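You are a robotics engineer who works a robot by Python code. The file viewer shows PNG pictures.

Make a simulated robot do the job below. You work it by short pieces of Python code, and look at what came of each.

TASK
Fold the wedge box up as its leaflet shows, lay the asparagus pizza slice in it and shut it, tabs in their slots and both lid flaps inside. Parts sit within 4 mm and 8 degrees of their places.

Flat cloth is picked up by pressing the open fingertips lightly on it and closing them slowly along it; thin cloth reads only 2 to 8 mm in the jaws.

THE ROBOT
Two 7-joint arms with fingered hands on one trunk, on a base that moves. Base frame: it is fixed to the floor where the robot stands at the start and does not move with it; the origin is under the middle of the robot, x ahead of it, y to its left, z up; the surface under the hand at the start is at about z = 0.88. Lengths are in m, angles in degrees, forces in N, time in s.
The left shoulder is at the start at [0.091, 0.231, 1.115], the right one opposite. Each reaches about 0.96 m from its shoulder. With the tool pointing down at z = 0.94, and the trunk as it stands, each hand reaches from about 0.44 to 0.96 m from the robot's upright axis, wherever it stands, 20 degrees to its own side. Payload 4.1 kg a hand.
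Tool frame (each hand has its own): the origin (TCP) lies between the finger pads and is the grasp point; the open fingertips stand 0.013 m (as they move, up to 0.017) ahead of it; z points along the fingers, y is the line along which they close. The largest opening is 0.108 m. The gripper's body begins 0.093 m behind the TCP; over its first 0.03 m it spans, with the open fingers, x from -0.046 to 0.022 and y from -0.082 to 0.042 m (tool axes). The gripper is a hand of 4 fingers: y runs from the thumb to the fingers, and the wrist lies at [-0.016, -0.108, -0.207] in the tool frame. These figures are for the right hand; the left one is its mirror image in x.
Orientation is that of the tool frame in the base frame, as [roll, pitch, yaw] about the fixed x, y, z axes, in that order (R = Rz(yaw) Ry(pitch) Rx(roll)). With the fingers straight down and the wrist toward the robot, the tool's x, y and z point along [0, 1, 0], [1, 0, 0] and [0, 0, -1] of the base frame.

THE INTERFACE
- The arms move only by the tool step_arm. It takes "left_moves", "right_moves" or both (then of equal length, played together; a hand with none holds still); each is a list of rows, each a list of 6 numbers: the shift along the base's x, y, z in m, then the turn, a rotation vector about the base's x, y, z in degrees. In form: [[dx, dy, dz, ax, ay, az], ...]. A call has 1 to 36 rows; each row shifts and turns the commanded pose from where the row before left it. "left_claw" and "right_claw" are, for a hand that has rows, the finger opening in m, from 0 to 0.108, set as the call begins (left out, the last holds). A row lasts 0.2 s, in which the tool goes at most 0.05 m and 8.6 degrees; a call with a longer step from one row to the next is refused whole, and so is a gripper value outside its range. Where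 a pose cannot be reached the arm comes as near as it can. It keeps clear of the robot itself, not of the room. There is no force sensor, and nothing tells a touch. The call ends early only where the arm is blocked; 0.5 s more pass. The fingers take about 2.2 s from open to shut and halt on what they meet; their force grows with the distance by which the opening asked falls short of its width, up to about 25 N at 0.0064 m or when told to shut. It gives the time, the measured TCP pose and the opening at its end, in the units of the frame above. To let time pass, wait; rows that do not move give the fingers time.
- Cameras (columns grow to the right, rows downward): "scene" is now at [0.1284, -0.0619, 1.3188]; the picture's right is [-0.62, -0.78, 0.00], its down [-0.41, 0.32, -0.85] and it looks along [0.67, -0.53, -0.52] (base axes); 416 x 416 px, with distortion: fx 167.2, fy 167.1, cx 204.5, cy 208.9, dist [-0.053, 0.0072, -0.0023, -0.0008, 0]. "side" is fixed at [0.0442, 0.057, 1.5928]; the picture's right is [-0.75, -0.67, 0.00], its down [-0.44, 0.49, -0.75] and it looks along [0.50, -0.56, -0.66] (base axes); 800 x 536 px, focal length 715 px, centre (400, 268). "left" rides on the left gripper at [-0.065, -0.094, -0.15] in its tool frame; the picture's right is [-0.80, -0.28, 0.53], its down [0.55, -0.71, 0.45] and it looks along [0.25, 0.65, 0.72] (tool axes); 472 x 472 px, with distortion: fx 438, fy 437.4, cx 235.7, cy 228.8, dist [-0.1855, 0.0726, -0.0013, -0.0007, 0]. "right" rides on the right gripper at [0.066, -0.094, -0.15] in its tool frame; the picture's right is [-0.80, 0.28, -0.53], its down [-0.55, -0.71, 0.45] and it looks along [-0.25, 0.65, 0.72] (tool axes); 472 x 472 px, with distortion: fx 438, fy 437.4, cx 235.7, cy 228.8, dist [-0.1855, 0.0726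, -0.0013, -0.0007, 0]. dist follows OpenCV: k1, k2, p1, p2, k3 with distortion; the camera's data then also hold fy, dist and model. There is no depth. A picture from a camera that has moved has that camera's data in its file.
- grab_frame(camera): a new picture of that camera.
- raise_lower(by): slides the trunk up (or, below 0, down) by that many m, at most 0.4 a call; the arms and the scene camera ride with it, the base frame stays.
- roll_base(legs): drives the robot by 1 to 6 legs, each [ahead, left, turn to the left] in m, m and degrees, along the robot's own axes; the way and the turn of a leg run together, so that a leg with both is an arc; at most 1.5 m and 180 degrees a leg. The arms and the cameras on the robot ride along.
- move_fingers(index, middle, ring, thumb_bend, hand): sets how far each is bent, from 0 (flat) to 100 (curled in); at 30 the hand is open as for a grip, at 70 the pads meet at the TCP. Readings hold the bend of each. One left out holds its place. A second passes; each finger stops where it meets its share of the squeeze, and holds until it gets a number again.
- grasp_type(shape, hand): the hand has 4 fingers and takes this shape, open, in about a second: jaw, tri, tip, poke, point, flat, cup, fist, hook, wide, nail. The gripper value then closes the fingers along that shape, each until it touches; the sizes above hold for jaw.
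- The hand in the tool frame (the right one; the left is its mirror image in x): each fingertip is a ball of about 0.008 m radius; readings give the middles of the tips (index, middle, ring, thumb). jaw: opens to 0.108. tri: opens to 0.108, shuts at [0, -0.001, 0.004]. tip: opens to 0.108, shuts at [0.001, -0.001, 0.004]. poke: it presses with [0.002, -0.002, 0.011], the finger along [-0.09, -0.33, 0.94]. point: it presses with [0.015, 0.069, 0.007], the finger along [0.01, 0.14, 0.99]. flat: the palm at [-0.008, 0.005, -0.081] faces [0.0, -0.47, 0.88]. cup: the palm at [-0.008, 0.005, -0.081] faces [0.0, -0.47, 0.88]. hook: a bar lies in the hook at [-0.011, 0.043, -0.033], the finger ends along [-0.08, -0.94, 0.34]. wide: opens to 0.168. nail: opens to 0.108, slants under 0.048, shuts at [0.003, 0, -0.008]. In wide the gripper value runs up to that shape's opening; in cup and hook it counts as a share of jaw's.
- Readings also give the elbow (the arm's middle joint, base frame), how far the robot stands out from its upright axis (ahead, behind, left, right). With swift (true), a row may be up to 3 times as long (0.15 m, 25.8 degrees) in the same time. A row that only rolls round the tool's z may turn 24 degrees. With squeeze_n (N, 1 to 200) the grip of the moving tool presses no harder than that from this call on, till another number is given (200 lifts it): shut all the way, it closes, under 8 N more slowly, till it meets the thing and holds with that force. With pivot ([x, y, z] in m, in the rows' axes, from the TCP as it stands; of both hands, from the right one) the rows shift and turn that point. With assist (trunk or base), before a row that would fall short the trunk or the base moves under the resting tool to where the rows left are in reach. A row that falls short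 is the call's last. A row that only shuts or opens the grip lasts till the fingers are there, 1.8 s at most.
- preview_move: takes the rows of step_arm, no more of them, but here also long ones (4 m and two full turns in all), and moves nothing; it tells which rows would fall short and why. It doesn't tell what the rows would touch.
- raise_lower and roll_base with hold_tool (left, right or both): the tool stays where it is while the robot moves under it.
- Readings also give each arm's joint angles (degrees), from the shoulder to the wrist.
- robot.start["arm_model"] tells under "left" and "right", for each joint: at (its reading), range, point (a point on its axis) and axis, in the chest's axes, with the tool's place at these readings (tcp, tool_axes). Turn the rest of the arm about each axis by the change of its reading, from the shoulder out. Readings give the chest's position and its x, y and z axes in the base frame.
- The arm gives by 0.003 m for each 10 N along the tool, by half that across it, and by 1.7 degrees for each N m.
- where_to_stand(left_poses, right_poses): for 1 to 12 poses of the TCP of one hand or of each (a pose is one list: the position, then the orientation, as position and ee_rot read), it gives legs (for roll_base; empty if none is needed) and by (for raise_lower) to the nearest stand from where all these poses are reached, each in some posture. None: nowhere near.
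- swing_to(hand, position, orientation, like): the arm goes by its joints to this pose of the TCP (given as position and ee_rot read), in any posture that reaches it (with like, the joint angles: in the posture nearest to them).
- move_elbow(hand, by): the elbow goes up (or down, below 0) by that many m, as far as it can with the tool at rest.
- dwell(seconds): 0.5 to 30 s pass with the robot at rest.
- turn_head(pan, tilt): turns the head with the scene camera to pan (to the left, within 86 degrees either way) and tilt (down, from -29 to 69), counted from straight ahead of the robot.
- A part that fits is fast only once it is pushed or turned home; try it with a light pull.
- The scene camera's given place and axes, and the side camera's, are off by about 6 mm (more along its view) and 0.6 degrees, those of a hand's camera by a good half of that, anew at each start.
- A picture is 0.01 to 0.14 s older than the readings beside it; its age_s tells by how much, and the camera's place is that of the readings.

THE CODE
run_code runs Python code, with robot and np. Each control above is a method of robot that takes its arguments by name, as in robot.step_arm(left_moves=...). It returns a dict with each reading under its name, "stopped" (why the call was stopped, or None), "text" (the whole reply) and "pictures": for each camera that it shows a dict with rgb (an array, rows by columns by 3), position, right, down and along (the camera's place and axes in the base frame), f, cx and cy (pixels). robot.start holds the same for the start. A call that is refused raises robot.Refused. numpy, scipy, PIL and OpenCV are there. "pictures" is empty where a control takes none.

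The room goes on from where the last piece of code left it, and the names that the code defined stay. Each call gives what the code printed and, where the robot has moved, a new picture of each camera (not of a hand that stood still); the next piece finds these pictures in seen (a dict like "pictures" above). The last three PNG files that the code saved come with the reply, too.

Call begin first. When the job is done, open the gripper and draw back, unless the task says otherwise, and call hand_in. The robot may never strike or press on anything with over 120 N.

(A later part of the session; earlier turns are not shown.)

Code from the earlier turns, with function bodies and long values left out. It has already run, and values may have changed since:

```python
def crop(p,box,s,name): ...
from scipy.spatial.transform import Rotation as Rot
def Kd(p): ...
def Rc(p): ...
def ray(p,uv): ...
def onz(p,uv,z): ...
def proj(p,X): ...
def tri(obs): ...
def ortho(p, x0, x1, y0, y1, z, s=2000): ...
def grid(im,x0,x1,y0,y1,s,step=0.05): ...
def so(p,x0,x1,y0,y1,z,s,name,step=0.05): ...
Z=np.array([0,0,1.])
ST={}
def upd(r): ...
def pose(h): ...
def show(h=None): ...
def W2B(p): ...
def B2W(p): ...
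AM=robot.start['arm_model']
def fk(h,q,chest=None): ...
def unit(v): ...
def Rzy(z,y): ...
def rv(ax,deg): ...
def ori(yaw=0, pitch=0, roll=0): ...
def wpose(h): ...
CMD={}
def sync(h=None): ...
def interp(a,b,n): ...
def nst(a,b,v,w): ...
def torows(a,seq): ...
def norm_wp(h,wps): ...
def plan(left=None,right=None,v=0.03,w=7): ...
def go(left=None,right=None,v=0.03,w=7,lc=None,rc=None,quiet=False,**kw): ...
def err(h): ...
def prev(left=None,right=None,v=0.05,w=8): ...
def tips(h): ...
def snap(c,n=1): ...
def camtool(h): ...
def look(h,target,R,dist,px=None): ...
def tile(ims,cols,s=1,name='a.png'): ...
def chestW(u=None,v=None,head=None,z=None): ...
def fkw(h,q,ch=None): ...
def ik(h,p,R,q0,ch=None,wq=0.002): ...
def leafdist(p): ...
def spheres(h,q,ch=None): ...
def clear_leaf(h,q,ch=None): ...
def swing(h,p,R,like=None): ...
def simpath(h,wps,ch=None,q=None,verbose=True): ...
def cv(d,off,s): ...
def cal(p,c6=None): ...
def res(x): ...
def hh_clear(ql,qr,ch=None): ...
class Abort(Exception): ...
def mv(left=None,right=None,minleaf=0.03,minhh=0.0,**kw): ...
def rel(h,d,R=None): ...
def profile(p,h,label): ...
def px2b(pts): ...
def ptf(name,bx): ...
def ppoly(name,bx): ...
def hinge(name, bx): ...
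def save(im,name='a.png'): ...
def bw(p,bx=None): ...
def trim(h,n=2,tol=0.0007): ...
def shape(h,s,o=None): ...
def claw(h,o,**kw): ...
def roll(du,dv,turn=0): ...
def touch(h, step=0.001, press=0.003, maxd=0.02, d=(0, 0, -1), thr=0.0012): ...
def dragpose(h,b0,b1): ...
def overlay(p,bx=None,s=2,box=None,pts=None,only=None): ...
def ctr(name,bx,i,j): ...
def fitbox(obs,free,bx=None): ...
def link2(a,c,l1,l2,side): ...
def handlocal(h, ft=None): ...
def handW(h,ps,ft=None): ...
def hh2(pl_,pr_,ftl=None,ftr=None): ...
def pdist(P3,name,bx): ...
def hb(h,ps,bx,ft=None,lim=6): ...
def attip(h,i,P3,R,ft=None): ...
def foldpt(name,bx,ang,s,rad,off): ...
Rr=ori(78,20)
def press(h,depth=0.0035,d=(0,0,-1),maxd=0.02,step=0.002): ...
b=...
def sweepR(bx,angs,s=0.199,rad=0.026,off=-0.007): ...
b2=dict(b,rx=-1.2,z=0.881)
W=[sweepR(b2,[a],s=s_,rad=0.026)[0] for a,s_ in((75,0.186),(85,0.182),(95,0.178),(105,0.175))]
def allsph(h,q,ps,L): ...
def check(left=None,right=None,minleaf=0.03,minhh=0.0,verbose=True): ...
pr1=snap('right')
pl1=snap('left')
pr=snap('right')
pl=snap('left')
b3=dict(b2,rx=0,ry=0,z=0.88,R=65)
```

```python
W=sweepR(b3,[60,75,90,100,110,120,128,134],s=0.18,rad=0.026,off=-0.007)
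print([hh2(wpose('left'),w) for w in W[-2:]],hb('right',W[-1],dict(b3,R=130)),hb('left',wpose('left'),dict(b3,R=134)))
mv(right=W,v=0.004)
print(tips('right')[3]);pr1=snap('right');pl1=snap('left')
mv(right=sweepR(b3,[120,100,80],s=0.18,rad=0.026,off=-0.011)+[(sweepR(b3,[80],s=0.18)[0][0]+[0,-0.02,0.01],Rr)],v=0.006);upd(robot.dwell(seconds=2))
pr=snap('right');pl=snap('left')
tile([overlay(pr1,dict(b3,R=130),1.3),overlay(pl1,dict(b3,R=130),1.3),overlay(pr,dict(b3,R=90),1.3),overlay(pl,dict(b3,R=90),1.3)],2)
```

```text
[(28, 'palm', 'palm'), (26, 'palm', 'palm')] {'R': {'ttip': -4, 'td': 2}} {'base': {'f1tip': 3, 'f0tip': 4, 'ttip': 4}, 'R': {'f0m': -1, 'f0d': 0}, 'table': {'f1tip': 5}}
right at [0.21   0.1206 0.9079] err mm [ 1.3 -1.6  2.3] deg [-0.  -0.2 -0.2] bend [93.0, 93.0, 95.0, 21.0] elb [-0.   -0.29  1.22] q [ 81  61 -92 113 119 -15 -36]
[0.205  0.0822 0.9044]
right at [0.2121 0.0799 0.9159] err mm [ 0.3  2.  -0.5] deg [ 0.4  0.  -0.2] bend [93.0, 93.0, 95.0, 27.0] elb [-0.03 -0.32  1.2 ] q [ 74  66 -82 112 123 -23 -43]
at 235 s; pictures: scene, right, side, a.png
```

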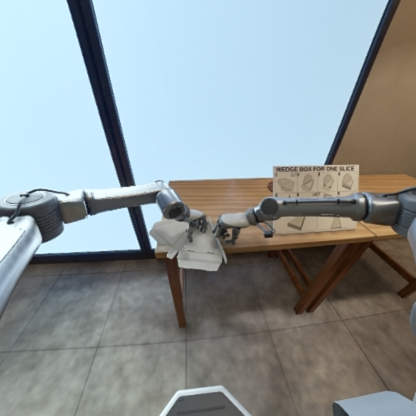

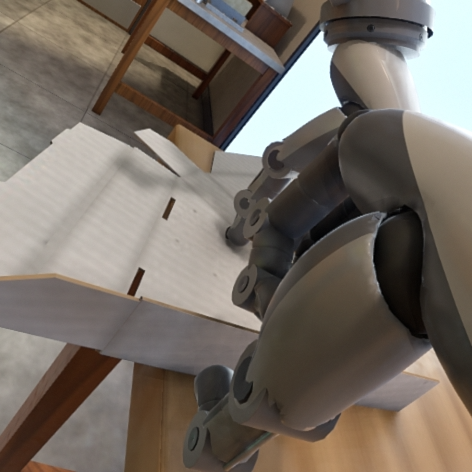

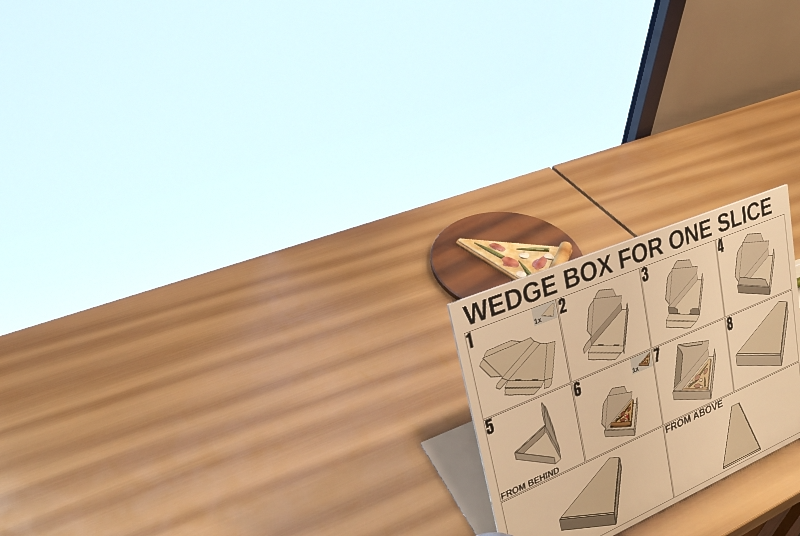

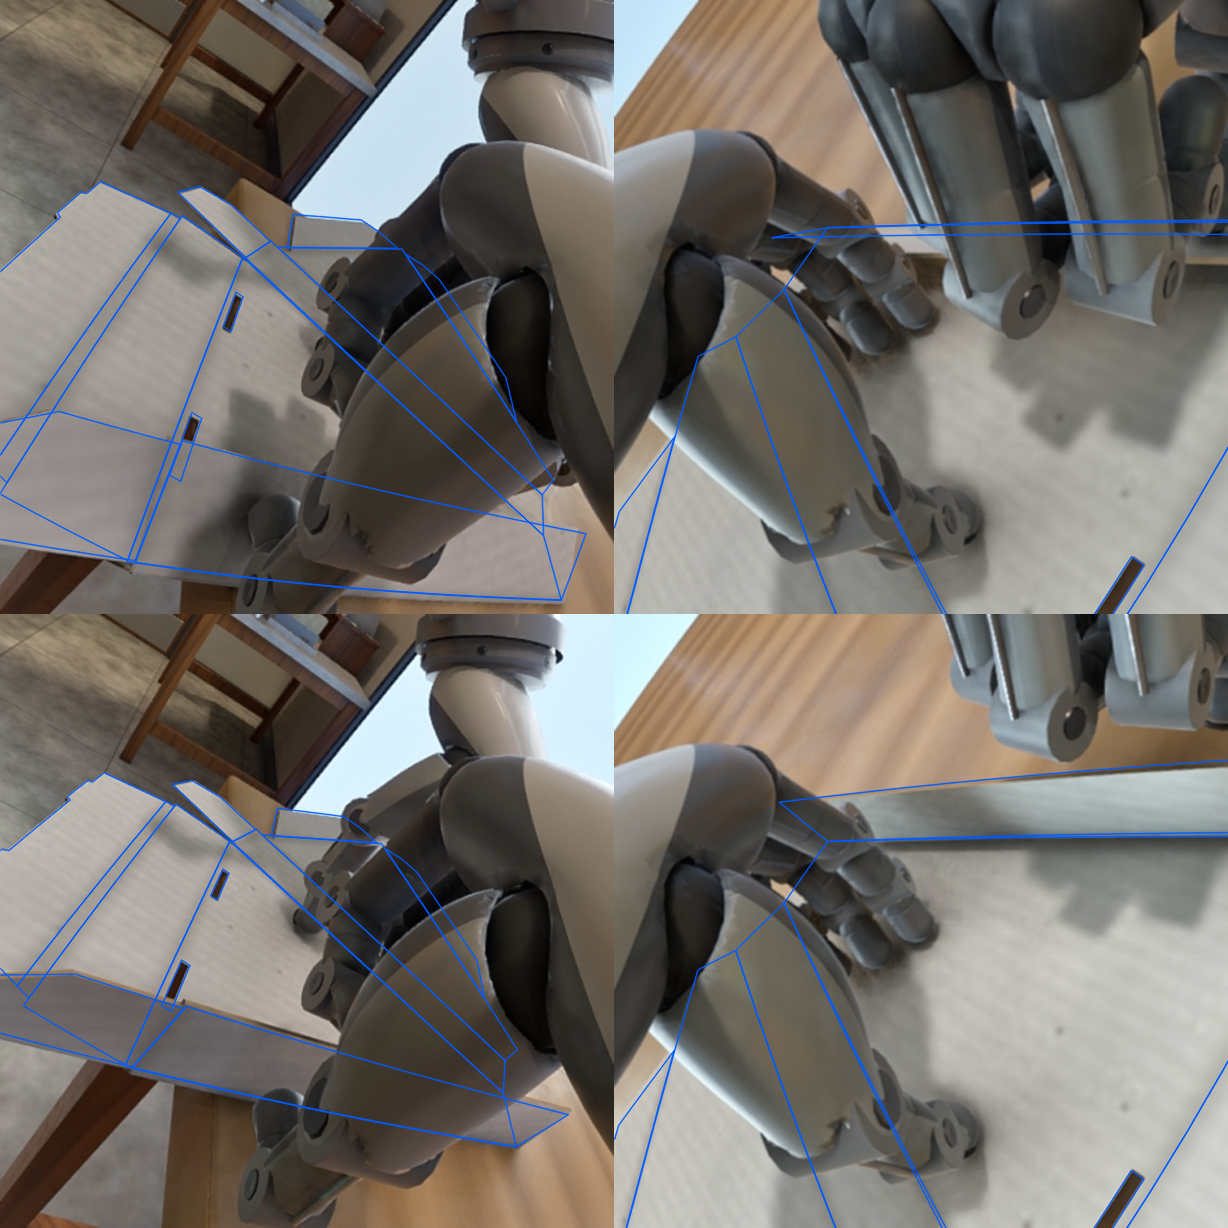

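```python
BX=dict(b3,R=91)
mv(right=rel('right',(-0.02,-0.04,0.10)))
mv(left=rel('left',(0,0,0.015)),v=0.004);mv(left=[rel('left',(0,0,0.08)),((0.28,0.42,1.08),ori(-35))])
shape('right','jaw');upd(robot.move_fingers(index=18,middle=20,ring=22,hand='right'));upd(robot.dwell(seconds=0.6));print(ST['right_fingertips'],ST['right_bend'])
shape('left','flat');upd(robot.dwell(seconds=1));print(ST['left_fingertips'],ST['left_bend'])
oL,aL,outL,nL=hinge('L',BX);print(oL,aL,outL)
lc=ppoly('lid',BX)[2];print('lid corner s,r',(lc-oL)@aL,(lc-oL)@outL,lc)
def postures(h,p,R,n=25,ch=None,seed=0):
    rng=np.random.default_rng(seed);lo,hi=np.array(AM[h]['range']).T;out=[]
    base=np.array([85,55,-75,100,0,0,0.])
    for i in range(n):
        q0=base+np.r_[rng.normal(0,10,4),rng.uniform(-160,160),rng.uniform(-90,90),rng.uniform(-170,170)]
        q,e1,e2=ik(h,p,R,q0,ch)
        if e1<0.5 and e2<0.2 and not any(np.abs(q-o).max()<35 for o in out): out.append(q)
    return out
for r_,a_ in((0.175,-6),(0.026,134)):
    ps=attip('left',1,foldpt('L',BX,a_,0.06,r_,-0.01),ori(-110,0))
    print(ps[0])
    for q in postures('left',*ps): print(np.round(q),fkw('left',q)[2][3])
```

```text
right at [0.191  0.04   1.0163] err mm [-0.8  2.1 -0.1] deg [ 0.3 -0.1 -0.1] bend [93.0, 93.0, 95.0, 27.0] elb [-0.08 -0.36  1.25] q [ 80  76 -76 118 131 -31 -42]
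left at [0.2772 0.1623 0.9035] err mm [-1.   0.6 -0.1] deg [-0.5 -0.1  0.1] bend [48.0, 48.0, 48.0, 48.0] elb [0.07 0.55 1.18] q [  82   40  -80   84 -106   45 -154]
check FAIL leaf 0.274 hh 0.094 ik 4.8 {'left': [77, 71, -60, 91, -90, 62, -172]} left hand would fall short: row 11, 12, 13 (row 11: joint 7 at its end (1 is at the shoulder); short by 0.012 m and 0.0 degrees; another posture of the arm reaches the last pose; with assist the robot looks for a place from which the rows are in reach)
Traceback (most recent call last):
  File "code39", line 4, in <module>
    mv(left=rel('left',(0,0,0.015)),v=0.004);mv(left=[rel('left',(0,0,0.08)),((0.28,0.42,1.08),ori(-35))])
                                             ~~^^^^^^^^^^^^^^^^^^^^^^^^^^^^^^^^^^^^^^^^^^^^^^^^^^^^^^^^^^^
  File "code20", line 4, in mv
    if not check(left,right,minleaf,minhh,verbose=False): raise Abort()
                                                          ^^^^^^^^^^^^^
Abort
at 238 s; pictures: scene, right, left, side
```

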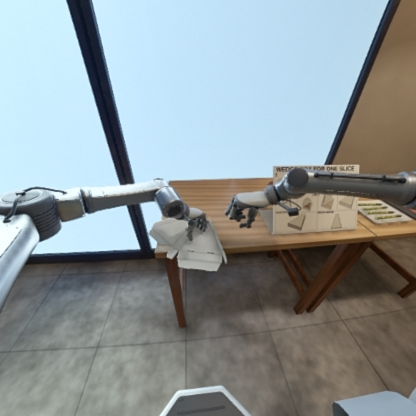

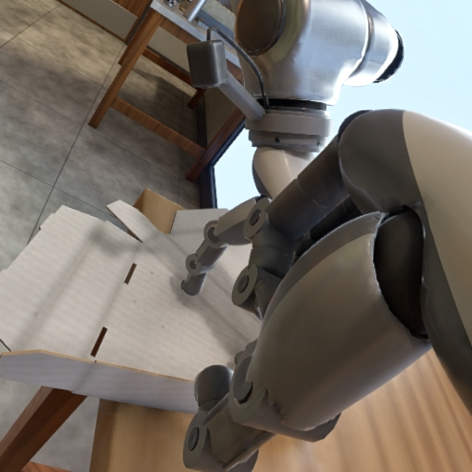

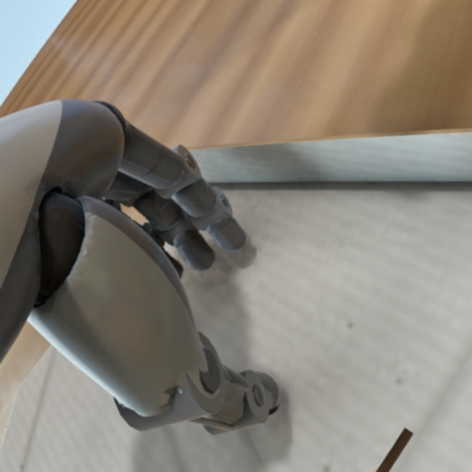

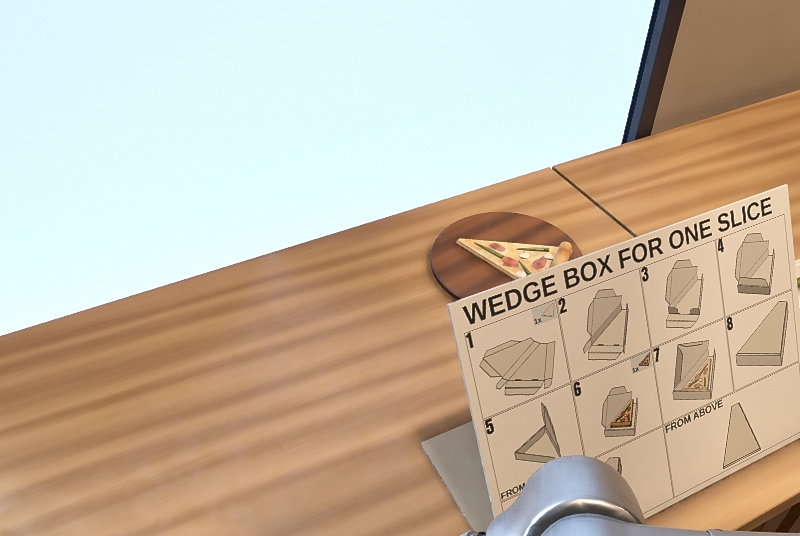

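```python
mv(left=[rel('left',(0,0,0.08)),((0.28,0.42,1.10),ori(-15))])
shape('right','jaw');upd(robot.move_fingers(index=18,middle=20,ring=22,hand='right'));upd(robot.dwell(seconds=0.6));print(ST['right_fingertips'],ST['right_bend'])
shape('left','flat');upd(robot.dwell(seconds=1));print(ST['left_fingertips'],ST['left_bend'])
oL,aL,outL,nL=hinge('L',BX);print(oL,aL,outL)
lc=ppoly('lid',BX)[2];print('lid corner s,r',(lc-oL)@aL,(lc-oL)@outL,lc)
def postures(h,p,R,n=25,ch=None,seed=0):
    rng=np.random.default_rng(seed);lo,hi=np.array(AM[h]['range']).T;out=[]
    base=np.array([85,55,-75,100,0,0,0.])
    for i in range(n):
        q0=base+np.r_[rng.normal(0,10,4),rng.uniform(-160,160),rng.uniform(-90,90),rng.uniform(-170,170)]
        q,e1,e2=ik(h,p,R,q0,ch)
        if e1<0.5 and e2<0.2 and not any(np.abs(q-o).max()<35 for o in out): out.append(q)
    return out
for r_,a_ in((0.175,-6),(0.026,134)):
    ps=attip('left',1,foldpt('L',BX,a_,0.06,r_,-0.01),ori(-110,0))
    print(ps[0])
    for q in postures('left',*ps): print(np.round(q),fkw('left',q)[2][3])
```

```text
left at [0.2793 0.4184 1.0972] err mm [-0.7 -1.6 -2.8] deg [-0.2 -0.4  0.5] bend [48.0, 48.0, 48.0, 48.0] elb [-0.06  0.7   1.29] q [  89   73  -74   95  -94   61 -149]
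[[0.0106, 0.0773, -0.0034], [-0.01, 0.081, 0.0009], [-0.0288, 0.0749, -0.0038], [-0.0085, -0.063, 0.0021]] [19.0, 20.0, 22.0, 22.0]
[[-0.0132, 0.1042, -0.0272], [0.0112, 0.1153, -0.0209], [0.0346, 0.1048, -0.026], [-0.0133, 0.054, -0.0301]] [1.0, 0.0, 0.0, 30.0]
[0.2067 0.2421 0.88  ] [ 0.8662 -0.4997  0.    ] [0.4997 0.8662 0.    ]
lid corner s,r 0.06042013112671948 0.19131031682332608 [0.3547 0.3776 0.88  ]
[0.3741 0.4741 0.8309]
[0.2822 0.3149 0.8847]
[ 103.   36. -147.   69.   16.   58.   53.] [0.07   0.5052 1.283 ]
[ 108.   28. -143.   61. -164.  -61. -114.] [0.0745 0.4399 1.303 ]
[ 72.  42. -77.  56. -53.  75.  88.] [0.0496 0.5798 1.1285]
[ 90.  44. -98.  73. 144. -60. -84.] [0.0618 0.5587 1.2346]
[ 68.  42. -58.  78. 111. -78. -67.] [0.0418 0.5897 1.1132]
at 247 s; pictures: scene, right, left, side
```

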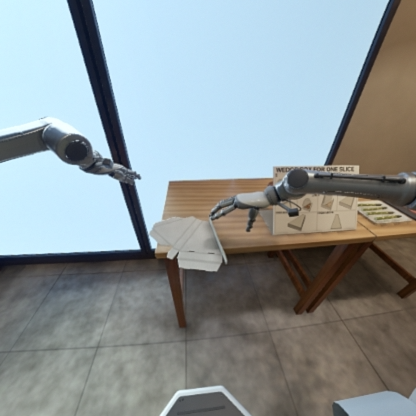

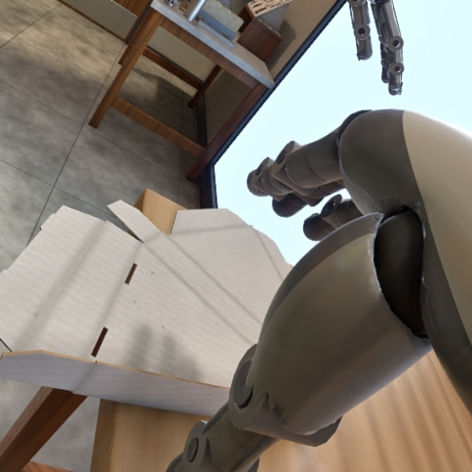

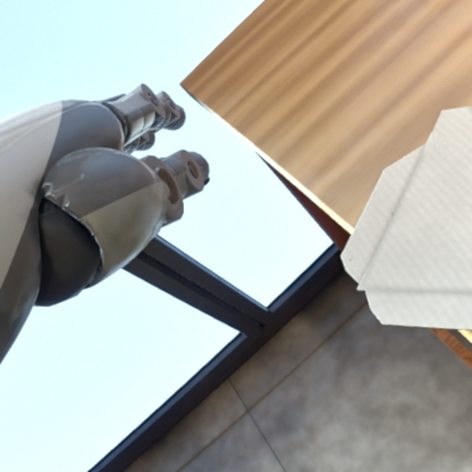

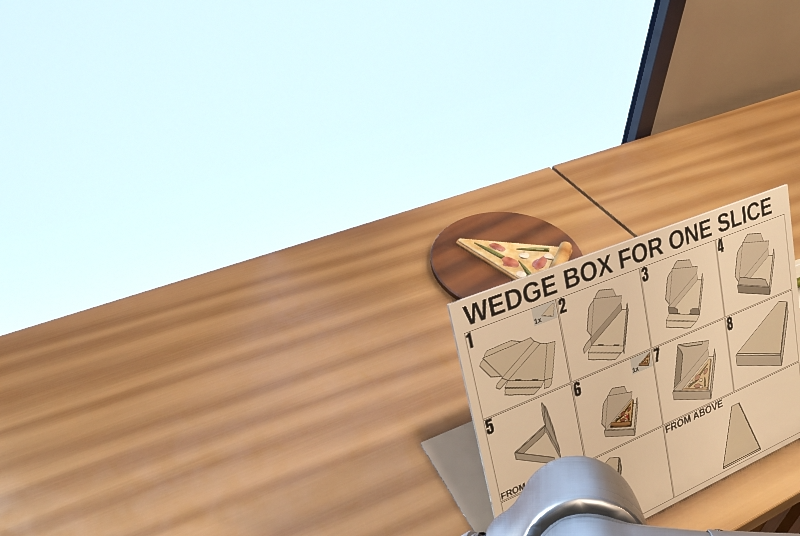

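```python
upd(robot.move_fingers(index=20,middle=25,ring=20,hand='right'));upd(robot.dwell(seconds=0.6));print(ST['right_fingertips'],ST['right_bend'])
Rl=ori(-108,3)
def sweepL(bx,lst,off=-0.009): return [attip('left',1,foldpt('L',bx,a_,s_,r_,off),Rl) for a_,r_,s_ in lst]
PL=[(-6,0.175,0.06),(10,0.172,0.06),(30,0.16,0.06),(50,0.14,0.06),(65,0.10,0.06),(72,0.06,0.06),(78,0.027,0.06),(100,0.027,0.06),(134,0.027,0.06)]
Rr=ori(62,-4)
hp=oL+aL*0.07-outL*0.062+[0,0,0.0095];hold=attip('right',1,hp,Rr);print(hold[0],hb('right',hold,dict(BX,L=130),lim=12))
for x in PL:
    ps=sweepL(BX,[x])[0];print(x,hb('left',ps,dict(BX,L=max(x[0],0))),hh2(ps,hold))
ch=chestW(-0.22,0.46,-25,1.17)
for h,ps in(('left',sweepL(BX,PL[:1])[0]),('left',sweepL(BX,PL[3:4])[0]),('left',sweepL(BX,PL[-1:])[0]),('right',hold)):
    print(h)
    for q in postures(h,*ps,n=12,ch=ch): print(np.round(q),fkw(h,q,ch)[2][3],round(clear_leaf(h,q,ch),3))
```

```text
[[0.01, 0.0765, -0.0039], [-0.0102, 0.071, 0.0025], [-0.0291, 0.0791, -0.0047], [-0.0067, -0.0614, 0.0024]] [21.0, 25.0, 20.0, 21.0]
[0.1942 0.0958 0.8969] {'base': {'f1tip': 1, 'f0tip': 8, 'f1d': 8}, 'lid': {'palm': -12, 'f1p': -7, 'f2p': -6}, 'fS': {'palm': -5, 'f2p': 7}, 'fB': {'palm': -5, 'f0p': 3}, 'table': {'f1tip': 3}}
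(-6, 0.175, 0.06) {'lid': {'f1m': -7, 'f1d': 0, 'f2m': 3}, 'fS': {'f2m': -7, 'f2d': -6, 'f1m': -1}, 'fB': {'f1m': -6, 'f0m': -5, 'f0d': -4}} (214, 'f1tip', 'f2m')
(10, 0.172, 0.06) {'lid': {'f1d': -5, 'f1m': 0, 'f1tip': 1}, 'fS': {'f2d': -7, 'f2tip': -1, 'f2m': 3}, 'fB': {'f0d': -7, 'f0tip': -4, 'f1d': -3}} (204, 'f1tip', 'f2m')
(30, 0.16, 0.06) {'lid': {'f1d': -8, 'f1m': -5, 'f2d': -1}, 'fS': {'f2d': -6, 'f2m': -6, 'f1m': 2}, 'fB': {'f0d': -6, 'f1m': -3, 'f0m': -3}} (179, 'f1tip', 'f2m')
(50, 0.14, 0.06) {'lid': {'f1m': -7, 'f1d': -6, 'f2m': -2}, 'fS': {'f2m': -1, 'f2d': 0, 'f1p': 4}, 'fB': {'f0m': -7, 'f0d': -6, 'f1m': -4}} (140, 'f1tip', 'f1p')
(65, 0.1, 0.06) {'lid': {'f1m': -2, 'f1d': -1, 'f0m': 0}, 'fB': {'f0m': -1, 'f0d': 0, 'f0tip': 5}} (91, 'f1tip', 'f1p')
(72, 0.06, 0.06) {'lid': {'f1m': 1, 'f1tip': 1, 'f1d': 1}} (65, 'f1tip', 'f1p')
(78, 0.027, 0.06) {'L': {'f1tip': 1, 'f1d': 2, 'f0tip': 6}, 'lid': {'f1d': 2, 'f1m': 3, 'f1tip': 4}} (51, 'f1tip', 'f0m')
(100, 0.027, 0.06) {'L': {'f1tip': 1, 'f1d': 4}, 'lid': {'f1tip': 4, 'f1d': 5}} (41, 'f1tip', 'f0m')
(134, 0.027, 0.06) {'L': {'f1tip': 1}, 'lid': {'f1tip': 4}} (25, 'f1tip', 'f1m')
left
[  91.   71. -136.  104.    1.   25.   60.] [0.3026 0.7929 1.2627] 0.568
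[ 106.   58. -143.  100. -164.  -28. -117.] [0.3149 0.6955 1.3247] 0.568
[ 49.  73. -71.  94. -57.  47. 106.] [0.267  0.8609 1.1215] 0.568
[  96.   69. -124.  109.  157.  -24.  -84.] [0.307  0.7674 1.2881] 0.568
left
[ 117.   68. -147.  116.    7.   23.   70.] [0.2782 0.7542 1.3719] 0.494
[ 127.   55. -146.  110. -162.  -28. -104.] [0.262  0.6659 1.4305] 0.494
[ 65.  74. -71. 104. -60.  51. 127.] [0.2899 0.8338 1.1841] 0.494
[ 117.   68. -128.  120.  154.  -23.  -64.] [0.2755 0.7462 1.3819] 0.494
left
[ 101.   57. -123.  126.   71.   -7.   13.] [0.3247 0.6856 1.2995] 0.399
[ 116.   42. -135.  109. -151.  -13. -109.] [0.2948 0.5796 1.373 ] 0.399
[ 66.  58. -77. 103. -76.  41. 143.] [0.3244 0.7482 1.138 ] 0.399
[ 68.  61. -79. 126.  80. -39.  -4.] [0.3228 0.7578 1.1508] 0.399
[ 101.   55. -131.  116.    6.    6.   75.] [0.3259 0.6808 1.2974] 0.399
right
[ 113.   56. -147.  113.   11.   18.   67.] [-0.0507 -0.0788  1.3589] 0.213
[ 122.   43. -145.  106. -161.  -23. -105.] [0.0039 0.0006 1.406 ] 0.213
[ 67.  65. -77. 100. -69.  52. 131.] [-0.1219 -0.153   1.1669] 0.213
[ 113.   57. -128.  118.  141.  -18.  -54.] [-0.0497 -0.0749  1.3648] 0.213
[  94.   65. -117.  104.  -41.   31.  111.] [-0.0909 -0.1311  1.277 ] 0.213
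at 249 s; pictures: scene, side
```

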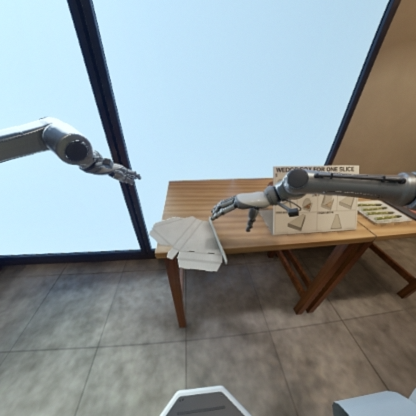

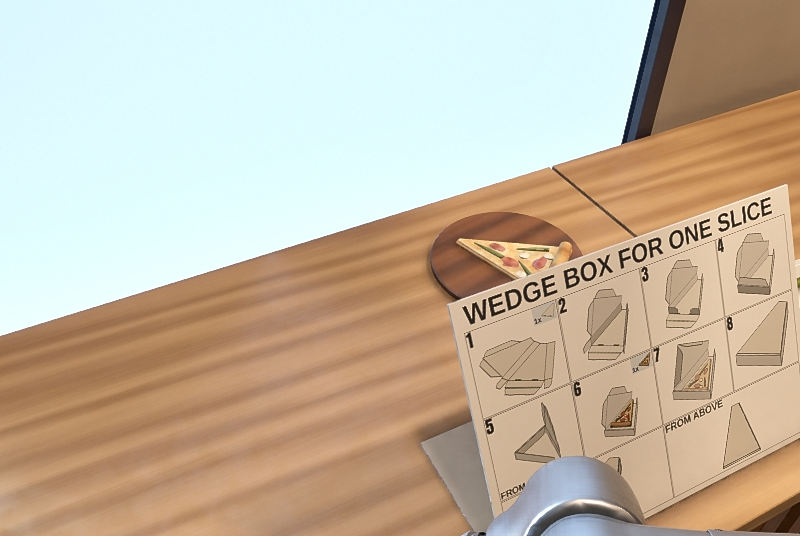

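```python
shape('right','jaw',0.108)
mv(right=rel('right',(-0.02,0,0.04)))
def stand(u,v,head):
    c=chestW()[0];hd=ST['robot x, y, heading'][2]+21;d=rv(Z,-hd).apply([u-c[0],v-c[1],0])
    legs=[[float(d[0]),float(d[1]),0.0]]
    if abs(head-hd)>0.5: legs.append([0,0,float(head-hd)])
    r=upd(robot.roll_base(legs=legs));sync();print('chest',chestW()[0],'head',ST['robot x, y, heading'][2]+21)
stand(-0.30,0.46,-25)
stand(-0.23,0.46,-25)
err('left');err('right')
pl_=np.array([0.40,0.52,1.10])
qs=postures('left',pl_,Rl,n=15)
for q in qs: print(np.round(q),fkw('left',q)[2][3])
```

```text
right at [0.1703 0.0388 1.0575] err mm [-1.5  0.9  1.1] deg [ 0.2 -0.1 -0.2] bend [31.0, 30.0, 30.0, 32.0] elb [-0.1  -0.36  1.27] q [ 84  81 -74 122 132 -33 -37]
chest [-0.2991  0.4625  1.1676] head -25.0
chest [-0.2302  0.4596  1.1674] head -24.799999999999997
left at [0.4687 0.3919 1.0987] err mm [0. 0. 0.] deg [0. 0. 0.] bend [1.0, 0.0, 0.0, 30.0] elb [0.29 0.79 1.28] q [  90   73  -74   94  -93   62 -150]
right at [0.2109 0.0939 1.0566] err mm [0. 0. 0.] deg [0. 0. 0.] bend [31.0, 30.0, 30.0, 32.0] elb [-0.2  -0.16  1.27] q [ 83  81 -74 122 132 -33 -37]
[ 114.   87. -123.   94.  -24.   62.   97.] [0.2171 0.8636 1.3434]
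[ 74.  86. -68.  91. -43.  73. 113.] [0.2391 0.88   1.2509]
[102.  90. -90. 107. 142. -64. -55.] [0.2171 0.8747 1.3251]
at 257 s; pictures: scene, right, left, side
```

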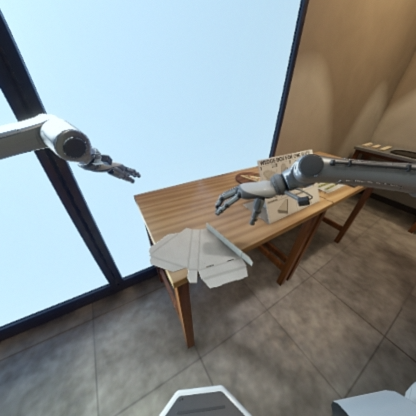

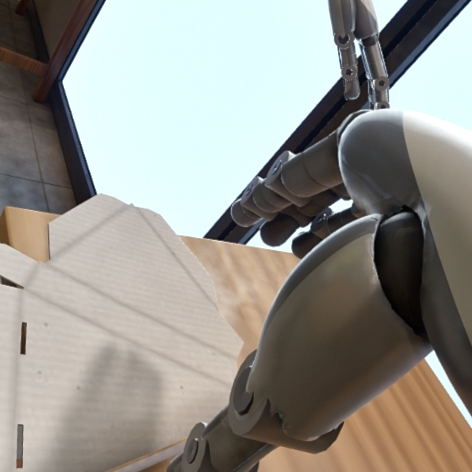

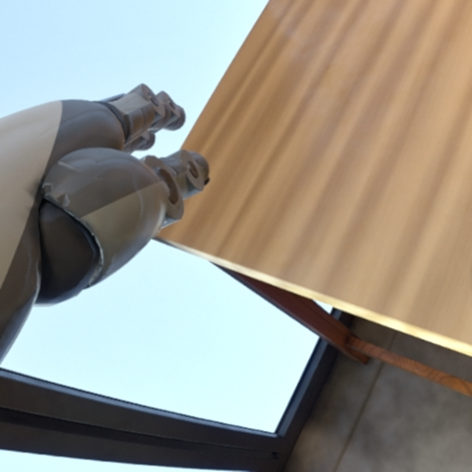

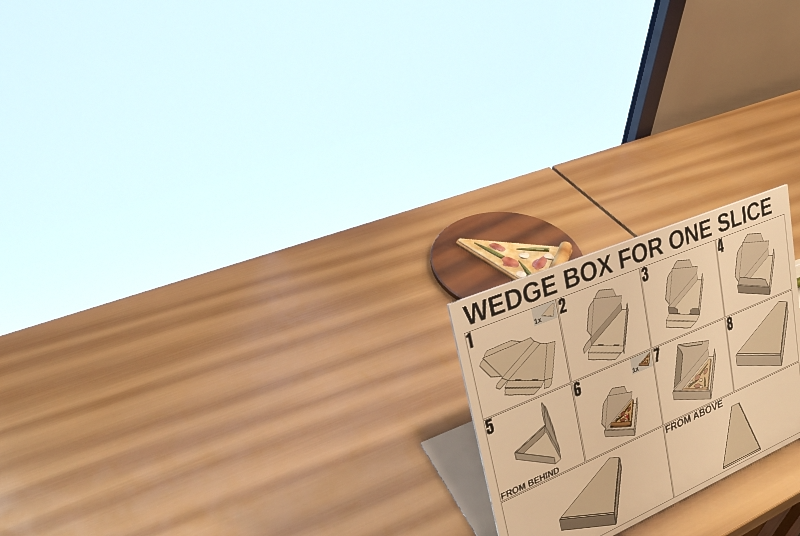

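```python
def jpath(h,q1):
    q0=np.array(ST[h+'_joint angles'],float);L=handlocal(h)[0];o='left' if h=='right' else 'right';B=allsph(o,ST[o+'_joint angles'],wpose(o),handlocal(o)[0]);zmin=9;dm=9;lf=9
    for k in np.linspace(0,1,25):
        q=q0+(q1-q0)*k;t,Rt,_,_=fkw(h,q);A=allsph(h,q,(t,Rot.from_matrix(Rt)),L);zmin=min(zmin,(A[:,2]-A[:,3]).min());lf=min(lf,clear_leaf(h,q))
        dm=min(dm,(np.linalg.norm(A[:,None,:3]-B[None,:,:3],axis=2)-A[:,3:4]-B[None,:,3]).min())
    print('jpath zmin %.3f other %.3f leaf %.3f'%(zmin,dm,lf));return zmin,dm,lf
z_,d_,l_=jpath('left',qs[1])
if z_>0.96 and d_>0.05: swing('left',pl_,Rl,qs[1])
pr=snap('right');pl=snap('left')
tile([overlay(pr,BX,1.5),overlay(pl,BX,1.5)],2)
```

```text
jpath zmin 1.014 other 0.277 leaf 0.520
left at [0.4006 0.5199 1.1005] err mm [ 0.6 -0.1  0.5] deg [-0.1  0.   0.1] bend [0.0, 0.0, 0.0, 30.0] elb [0.23 0.88 1.25] q [ 71  87 -65  91 -44  73 113]
at 262 s; pictures: scene, left, side, a.png
```

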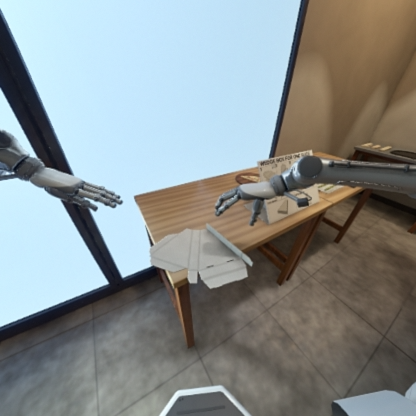

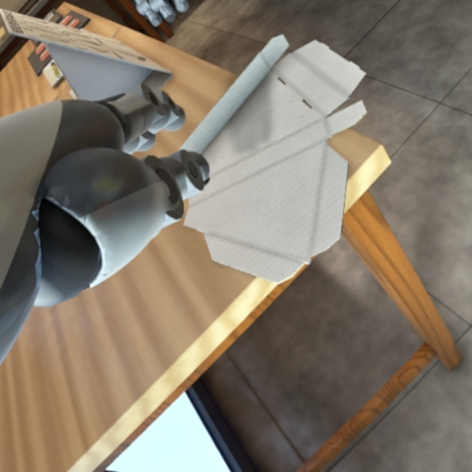

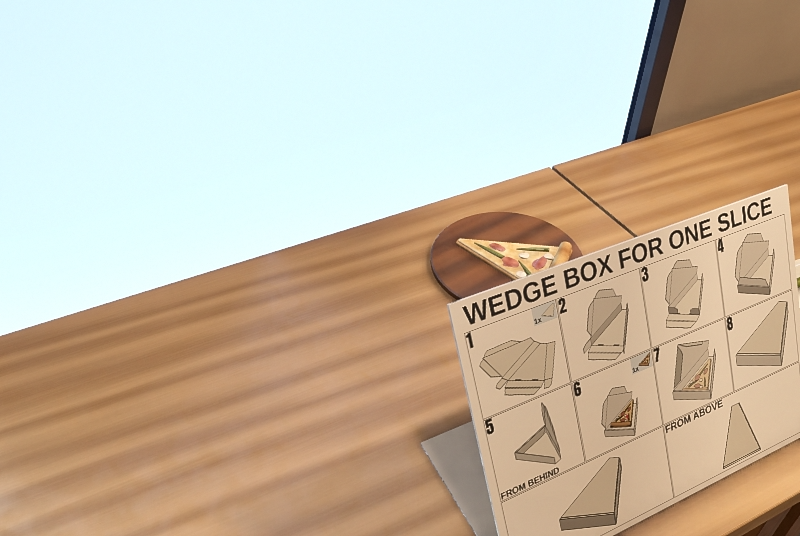

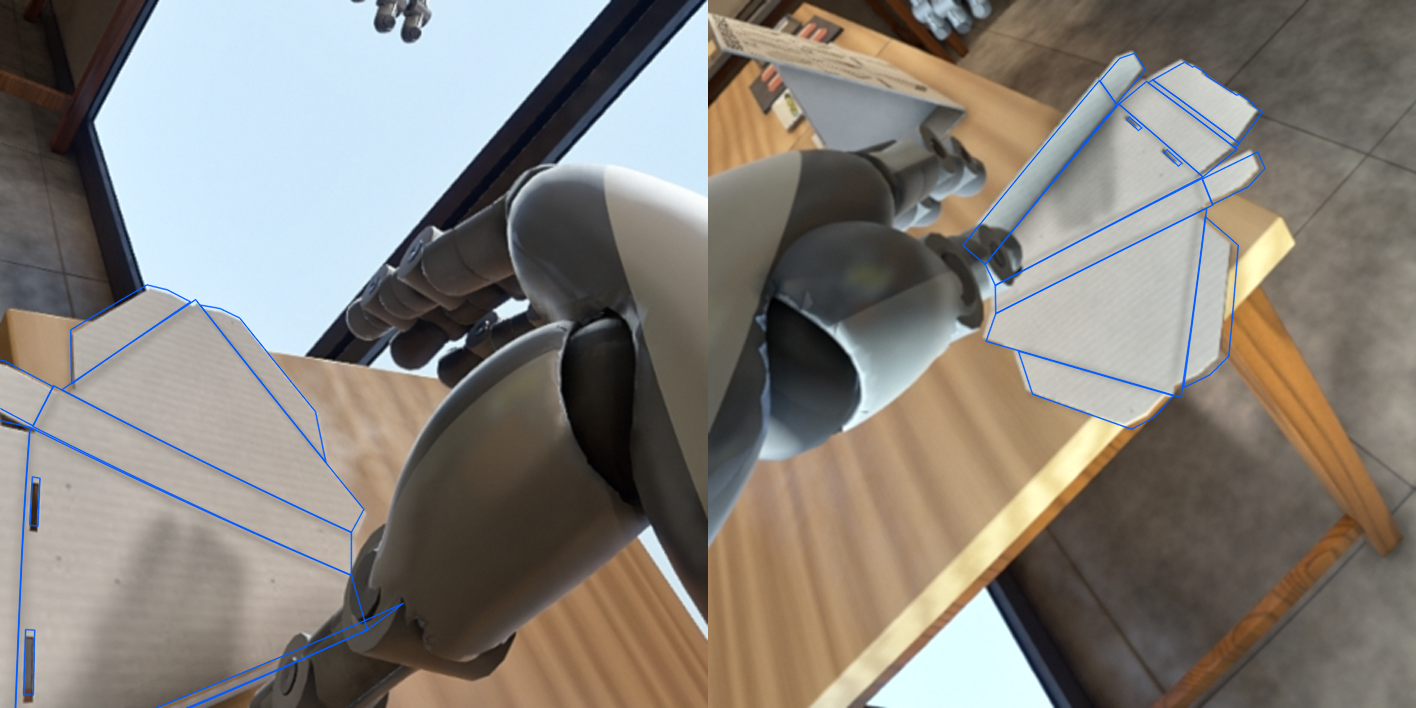

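```python
BX.update(u=BX['u']+0.001,v=BX['v']-0.002)
oL,aL,outL,nL=hinge('L',BX)
Rr=ori(62,-5,3)
hp=oL+aL*0.072-outL*0.064+[0,0,0.0105];hold=attip('right',1,hp,Rr);print(hold[0],hb('right',hold,dict(BX,L=95),lim=12));print(hold[0]+Rr.apply(ST['right_fingertips']))
mv(right=[(hold[0]+[0,0,0.06],Rr),(hold[0]+[0,0,0.008],Rr)],v=0.02);trim('right');go(right=(hold[0]+[0,0,0.001],Rr),v=0.004)
press('right',0.004)
Rl0=ori(-108,18)
def sweepL(bx,lst,off=-0.009): return [attip('left',1,foldpt('L',bx,a_,s_,r_,off),ori(-108,p_)) for a_,r_,s_,p_ in lst]
w0=sweepL(BX,[(-9,0.172,0.06,18)])[0];print(hb('left',w0,BX,lim=15))
mv(left=[(w0[0]+outL*0.05+[0,0,0.1],Rl0),(w0[0]+outL*0.05,Rl0),w0],v=0.02)
pr=snap('right');pl=snap('left')
tile([overlay(pr,BX,1.2),overlay(pl,BX,1.2)],2)
```

```text
[0.2008 0.0988 0.9005] {'base': {'f1tip': 2, 'f0tip': 4, 'f2tip': 6}, 'table': {'f1tip': 4}}
[[0.2215 0.1565 0.8917]
 [0.2381 0.1487 0.8905]
 [0.2536 0.1405 0.8941]
 [0.1777 0.0415 0.9031]]
right at [0.2021 0.0997 0.9079] err mm [ 1.3  0.9 -0.6] deg [-0.3 -0.  -0. ] bend [31.0, 30.0, 30.0, 32.0] elb [-0.1  -0.14  1.25] q [ 87  65 -92 119 108 -42 -26]
right at [0.2017 0.0998 0.9026] err mm [1.  1.  1.1] deg [ 0.4  0.5 -0. ] bend [31.0, 30.0, 30.0, 32.0] elb [-0.1  -0.14  1.24] q [ 86  65 -91 118 109 -42 -27]
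press [1.1, 1.1, 2.7, 3.9] tips z [0.8918 0.8909 0.8941 0.9016] [31.0, 30.0, 30.0, 32.0]
{'lid': {'f1m': 5, 'f1p': 10, 'f2m': 11}, 'fS': {'f2m': 4, 'f2d': 7, 'f1m': 9}, 'fB': {'f1m': 6, 'f0m': 8, 'f0d': 9}, 'table': {'f1tip': 13}}
left at [0.3655 0.4572 0.7872] err mm [ 0.4 -0.5 -1.5] deg [-0.   0.2 -0.2] bend [0.0, 0.0, 0.0, 30.0] elb [0.24 0.86 1.07] q [ 40  69 -69  88 -35  46  81]
at 273 s; pictures: scene, right, left, side, a.png
```

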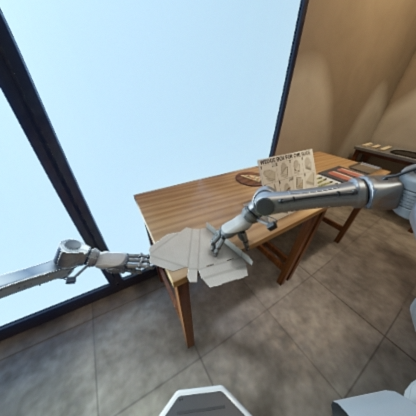

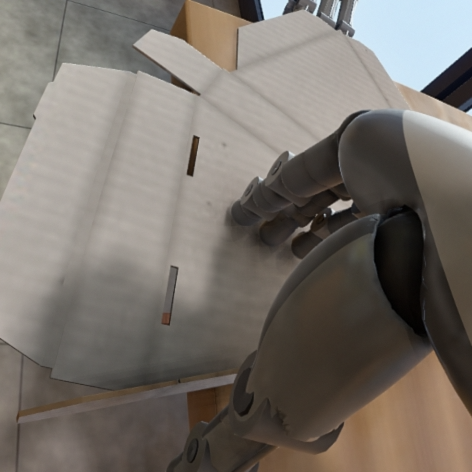

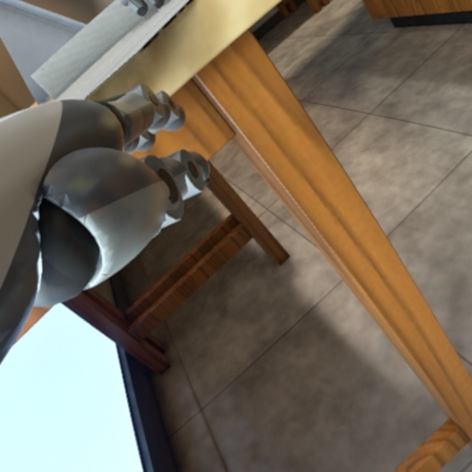

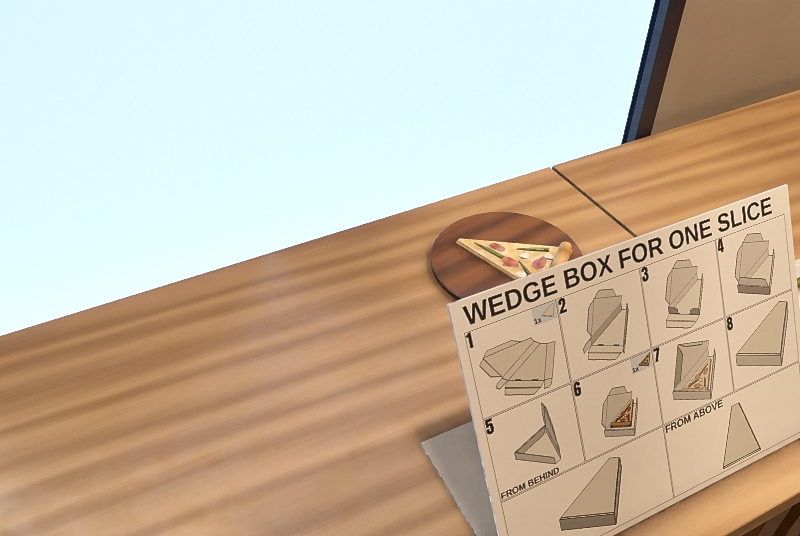

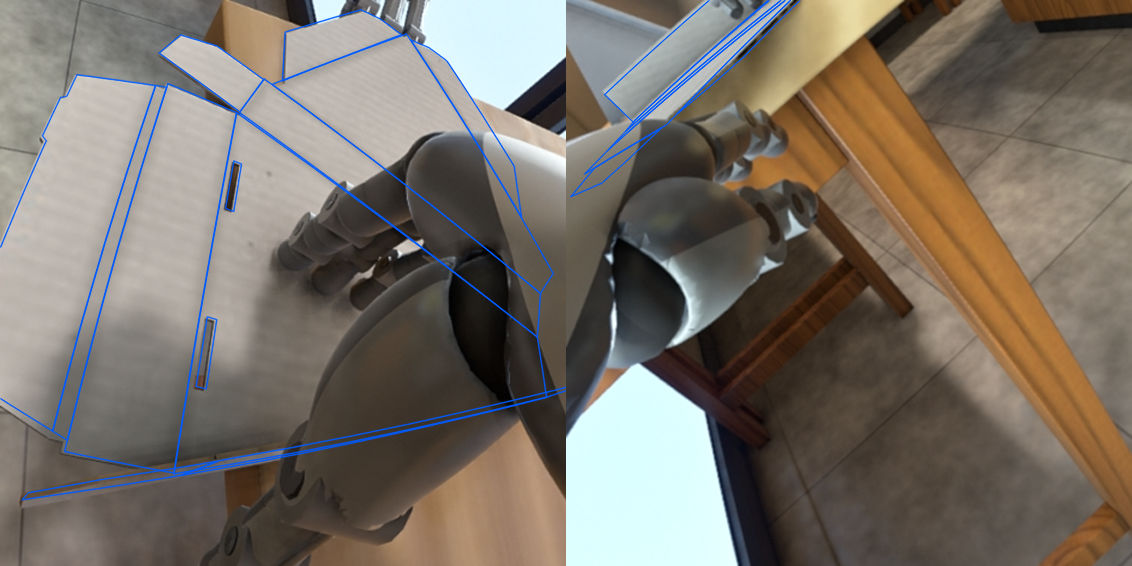

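```python
PL=[(0,0.17,0.06,18),(10,0.165,0.06,18),(20,0.155,0.06,18),(30,0.14,0.06,18),(42,0.12,0.06,15),(52,0.10,0.06,12)]
W=sweepL(BX,PL)
for x,w in zip(PL,W): print(x,hb('left',w,dict(BX,L=x[0])).get('table'))
mv(left=W,v=0.008);err('right')
pr=snap('right');pl=snap('left')
tile([overlay(pr,dict(BX,L=45,lid=15),1.5),overlay(pl,dict(BX,L=45,lid=15),1.5)],2)
```

```text
(0, 0.17, 0.06, 18) None
(10, 0.165, 0.06, 18) None
(20, 0.155, 0.06, 18) None
(30, 0.14, 0.06, 18) None
(42, 0.12, 0.06, 15) None
(52, 0.1, 0.06, 12) None
left at [0.3174 0.3745 0.907 ] err mm [ 0.5 -1.7 -1.8] deg [-0.1  0.  -0.3] bend [1.0, 0.0, 0.0, 30.0] elb [0.28 0.83 1.16] q [ 62  71 -77 104 -49  38 113]
right at [0.2018 0.0983 0.9   ] err mm [ 1.  -0.5  4.1] deg [ 0.9 -0.5  0. ] bend [31.0, 30.0, 30.0, 32.0] elb [-0.11 -0.14  1.24] q [ 85  65 -91 118 109 -42 -27]
at 279 s; pictures: scene, left, side, a.png
```

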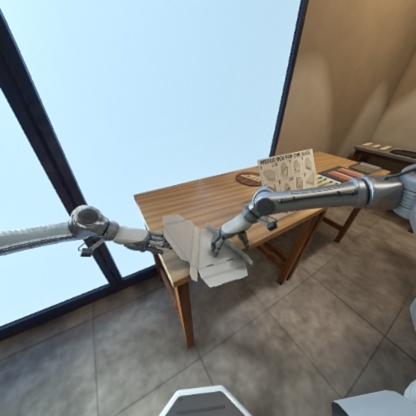

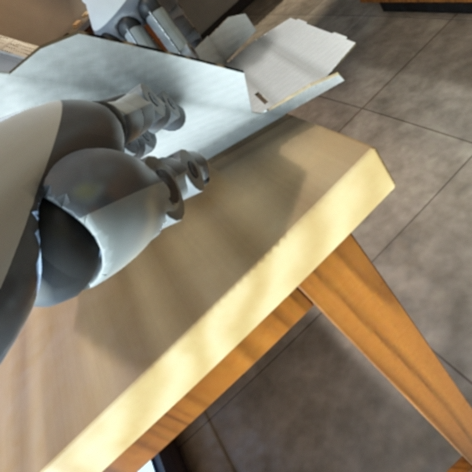

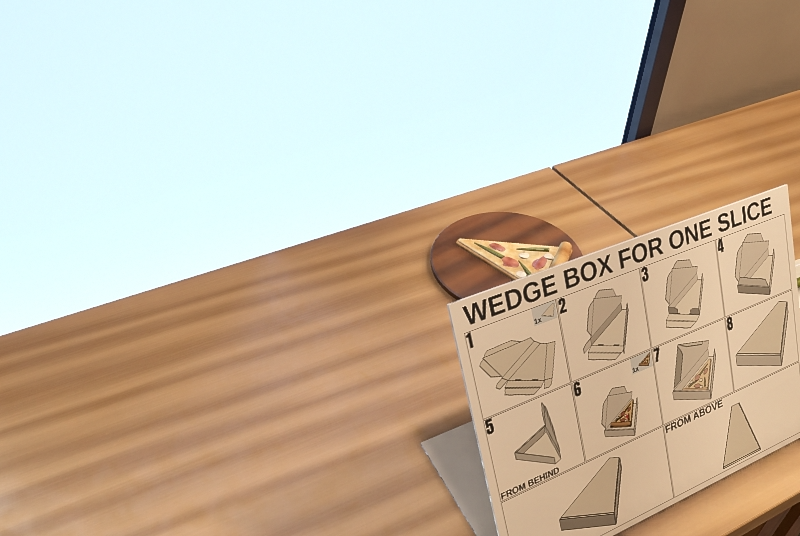

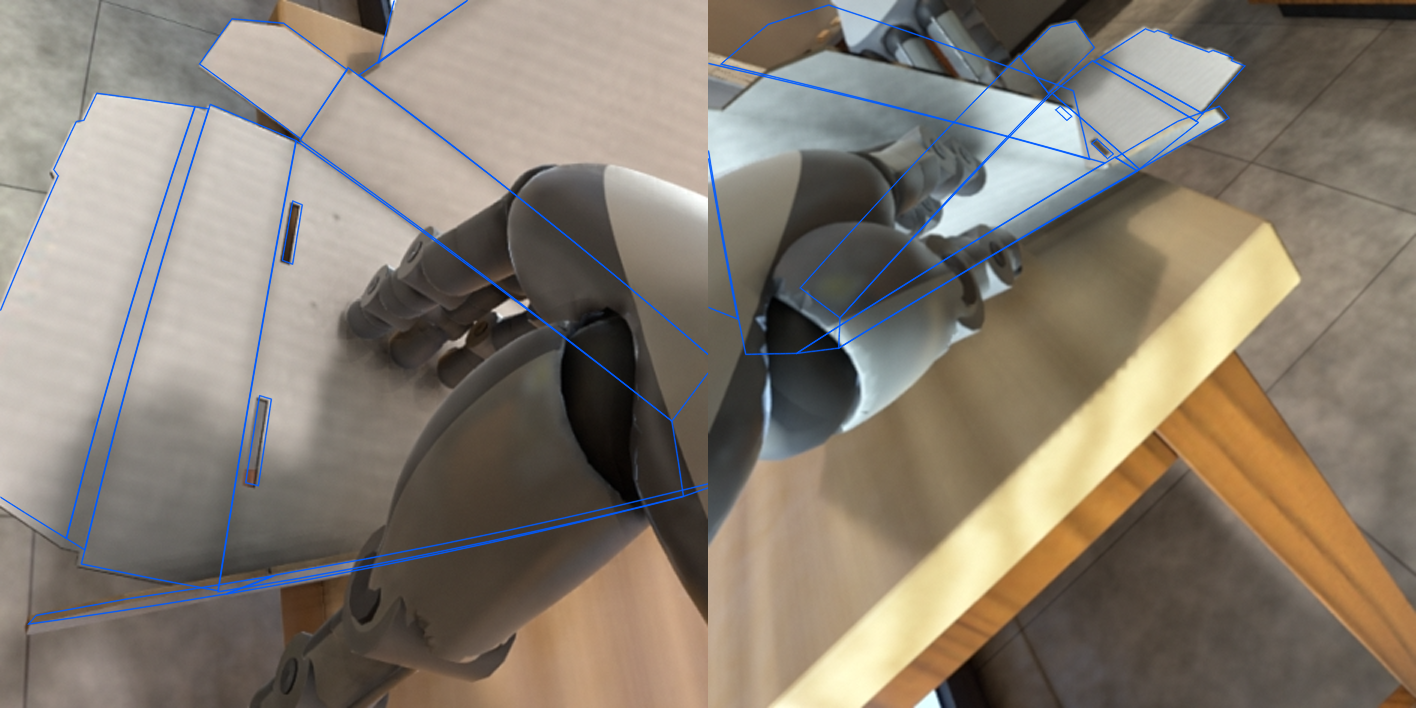

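```python
PL=[(62,0.075,0.062,8),(70,0.05,0.065,5),(78,0.030,0.068,3),(90,0.027,0.07,3),(100,0.027,0.07,3)]
W=sweepL(BX,PL,off=-0.008)
for x,w in zip(PL,W): print(x,hb('left',w,dict(BX,L=x[0]),lim=10).get('table'))
mv(left=W,v=0.005);err('right');print(tips('left'))
pr=snap('right');pl=snap('left')
tile([overlay(pr,dict(BX,L=100,lid=0),1.5),overlay(pl,dict(BX,L=100,lid=0),1.5)],2)
```

```text
(62, 0.075, 0.062, 8) None
(70, 0.05, 0.065, 5) None
(78, 0.03, 0.068, 3) None
(90, 0.027, 0.07, 3) None
(100, 0.027, 0.07, 3) None
left at [0.292  0.3179 0.8829] err mm [-1.2 -1.  -0.3] deg [-0.3 -0.1 -0.6] bend [1.0, 0.0, 0.0, 30.0] elb [0.31 0.75 1.17] q [ 74  61 -88 102 -63  36 132]
right at [0.2015 0.0981 0.9   ] err mm [ 0.7 -0.7  4.1] deg [ 0.8 -0.5  0.1] bend [31.0, 30.0, 30.0, 32.0] elb [-0.11 -0.14  1.24] q [ 85  65 -91 118 109 -42 -27]
[[0.2467 0.225  0.916 ]
 [0.2642 0.2032 0.9177]
 [0.2918 0.2091 0.915 ]
 [0.2626 0.2727 0.916 ]]
at 282 s; pictures: scene, left, side, a.png
```

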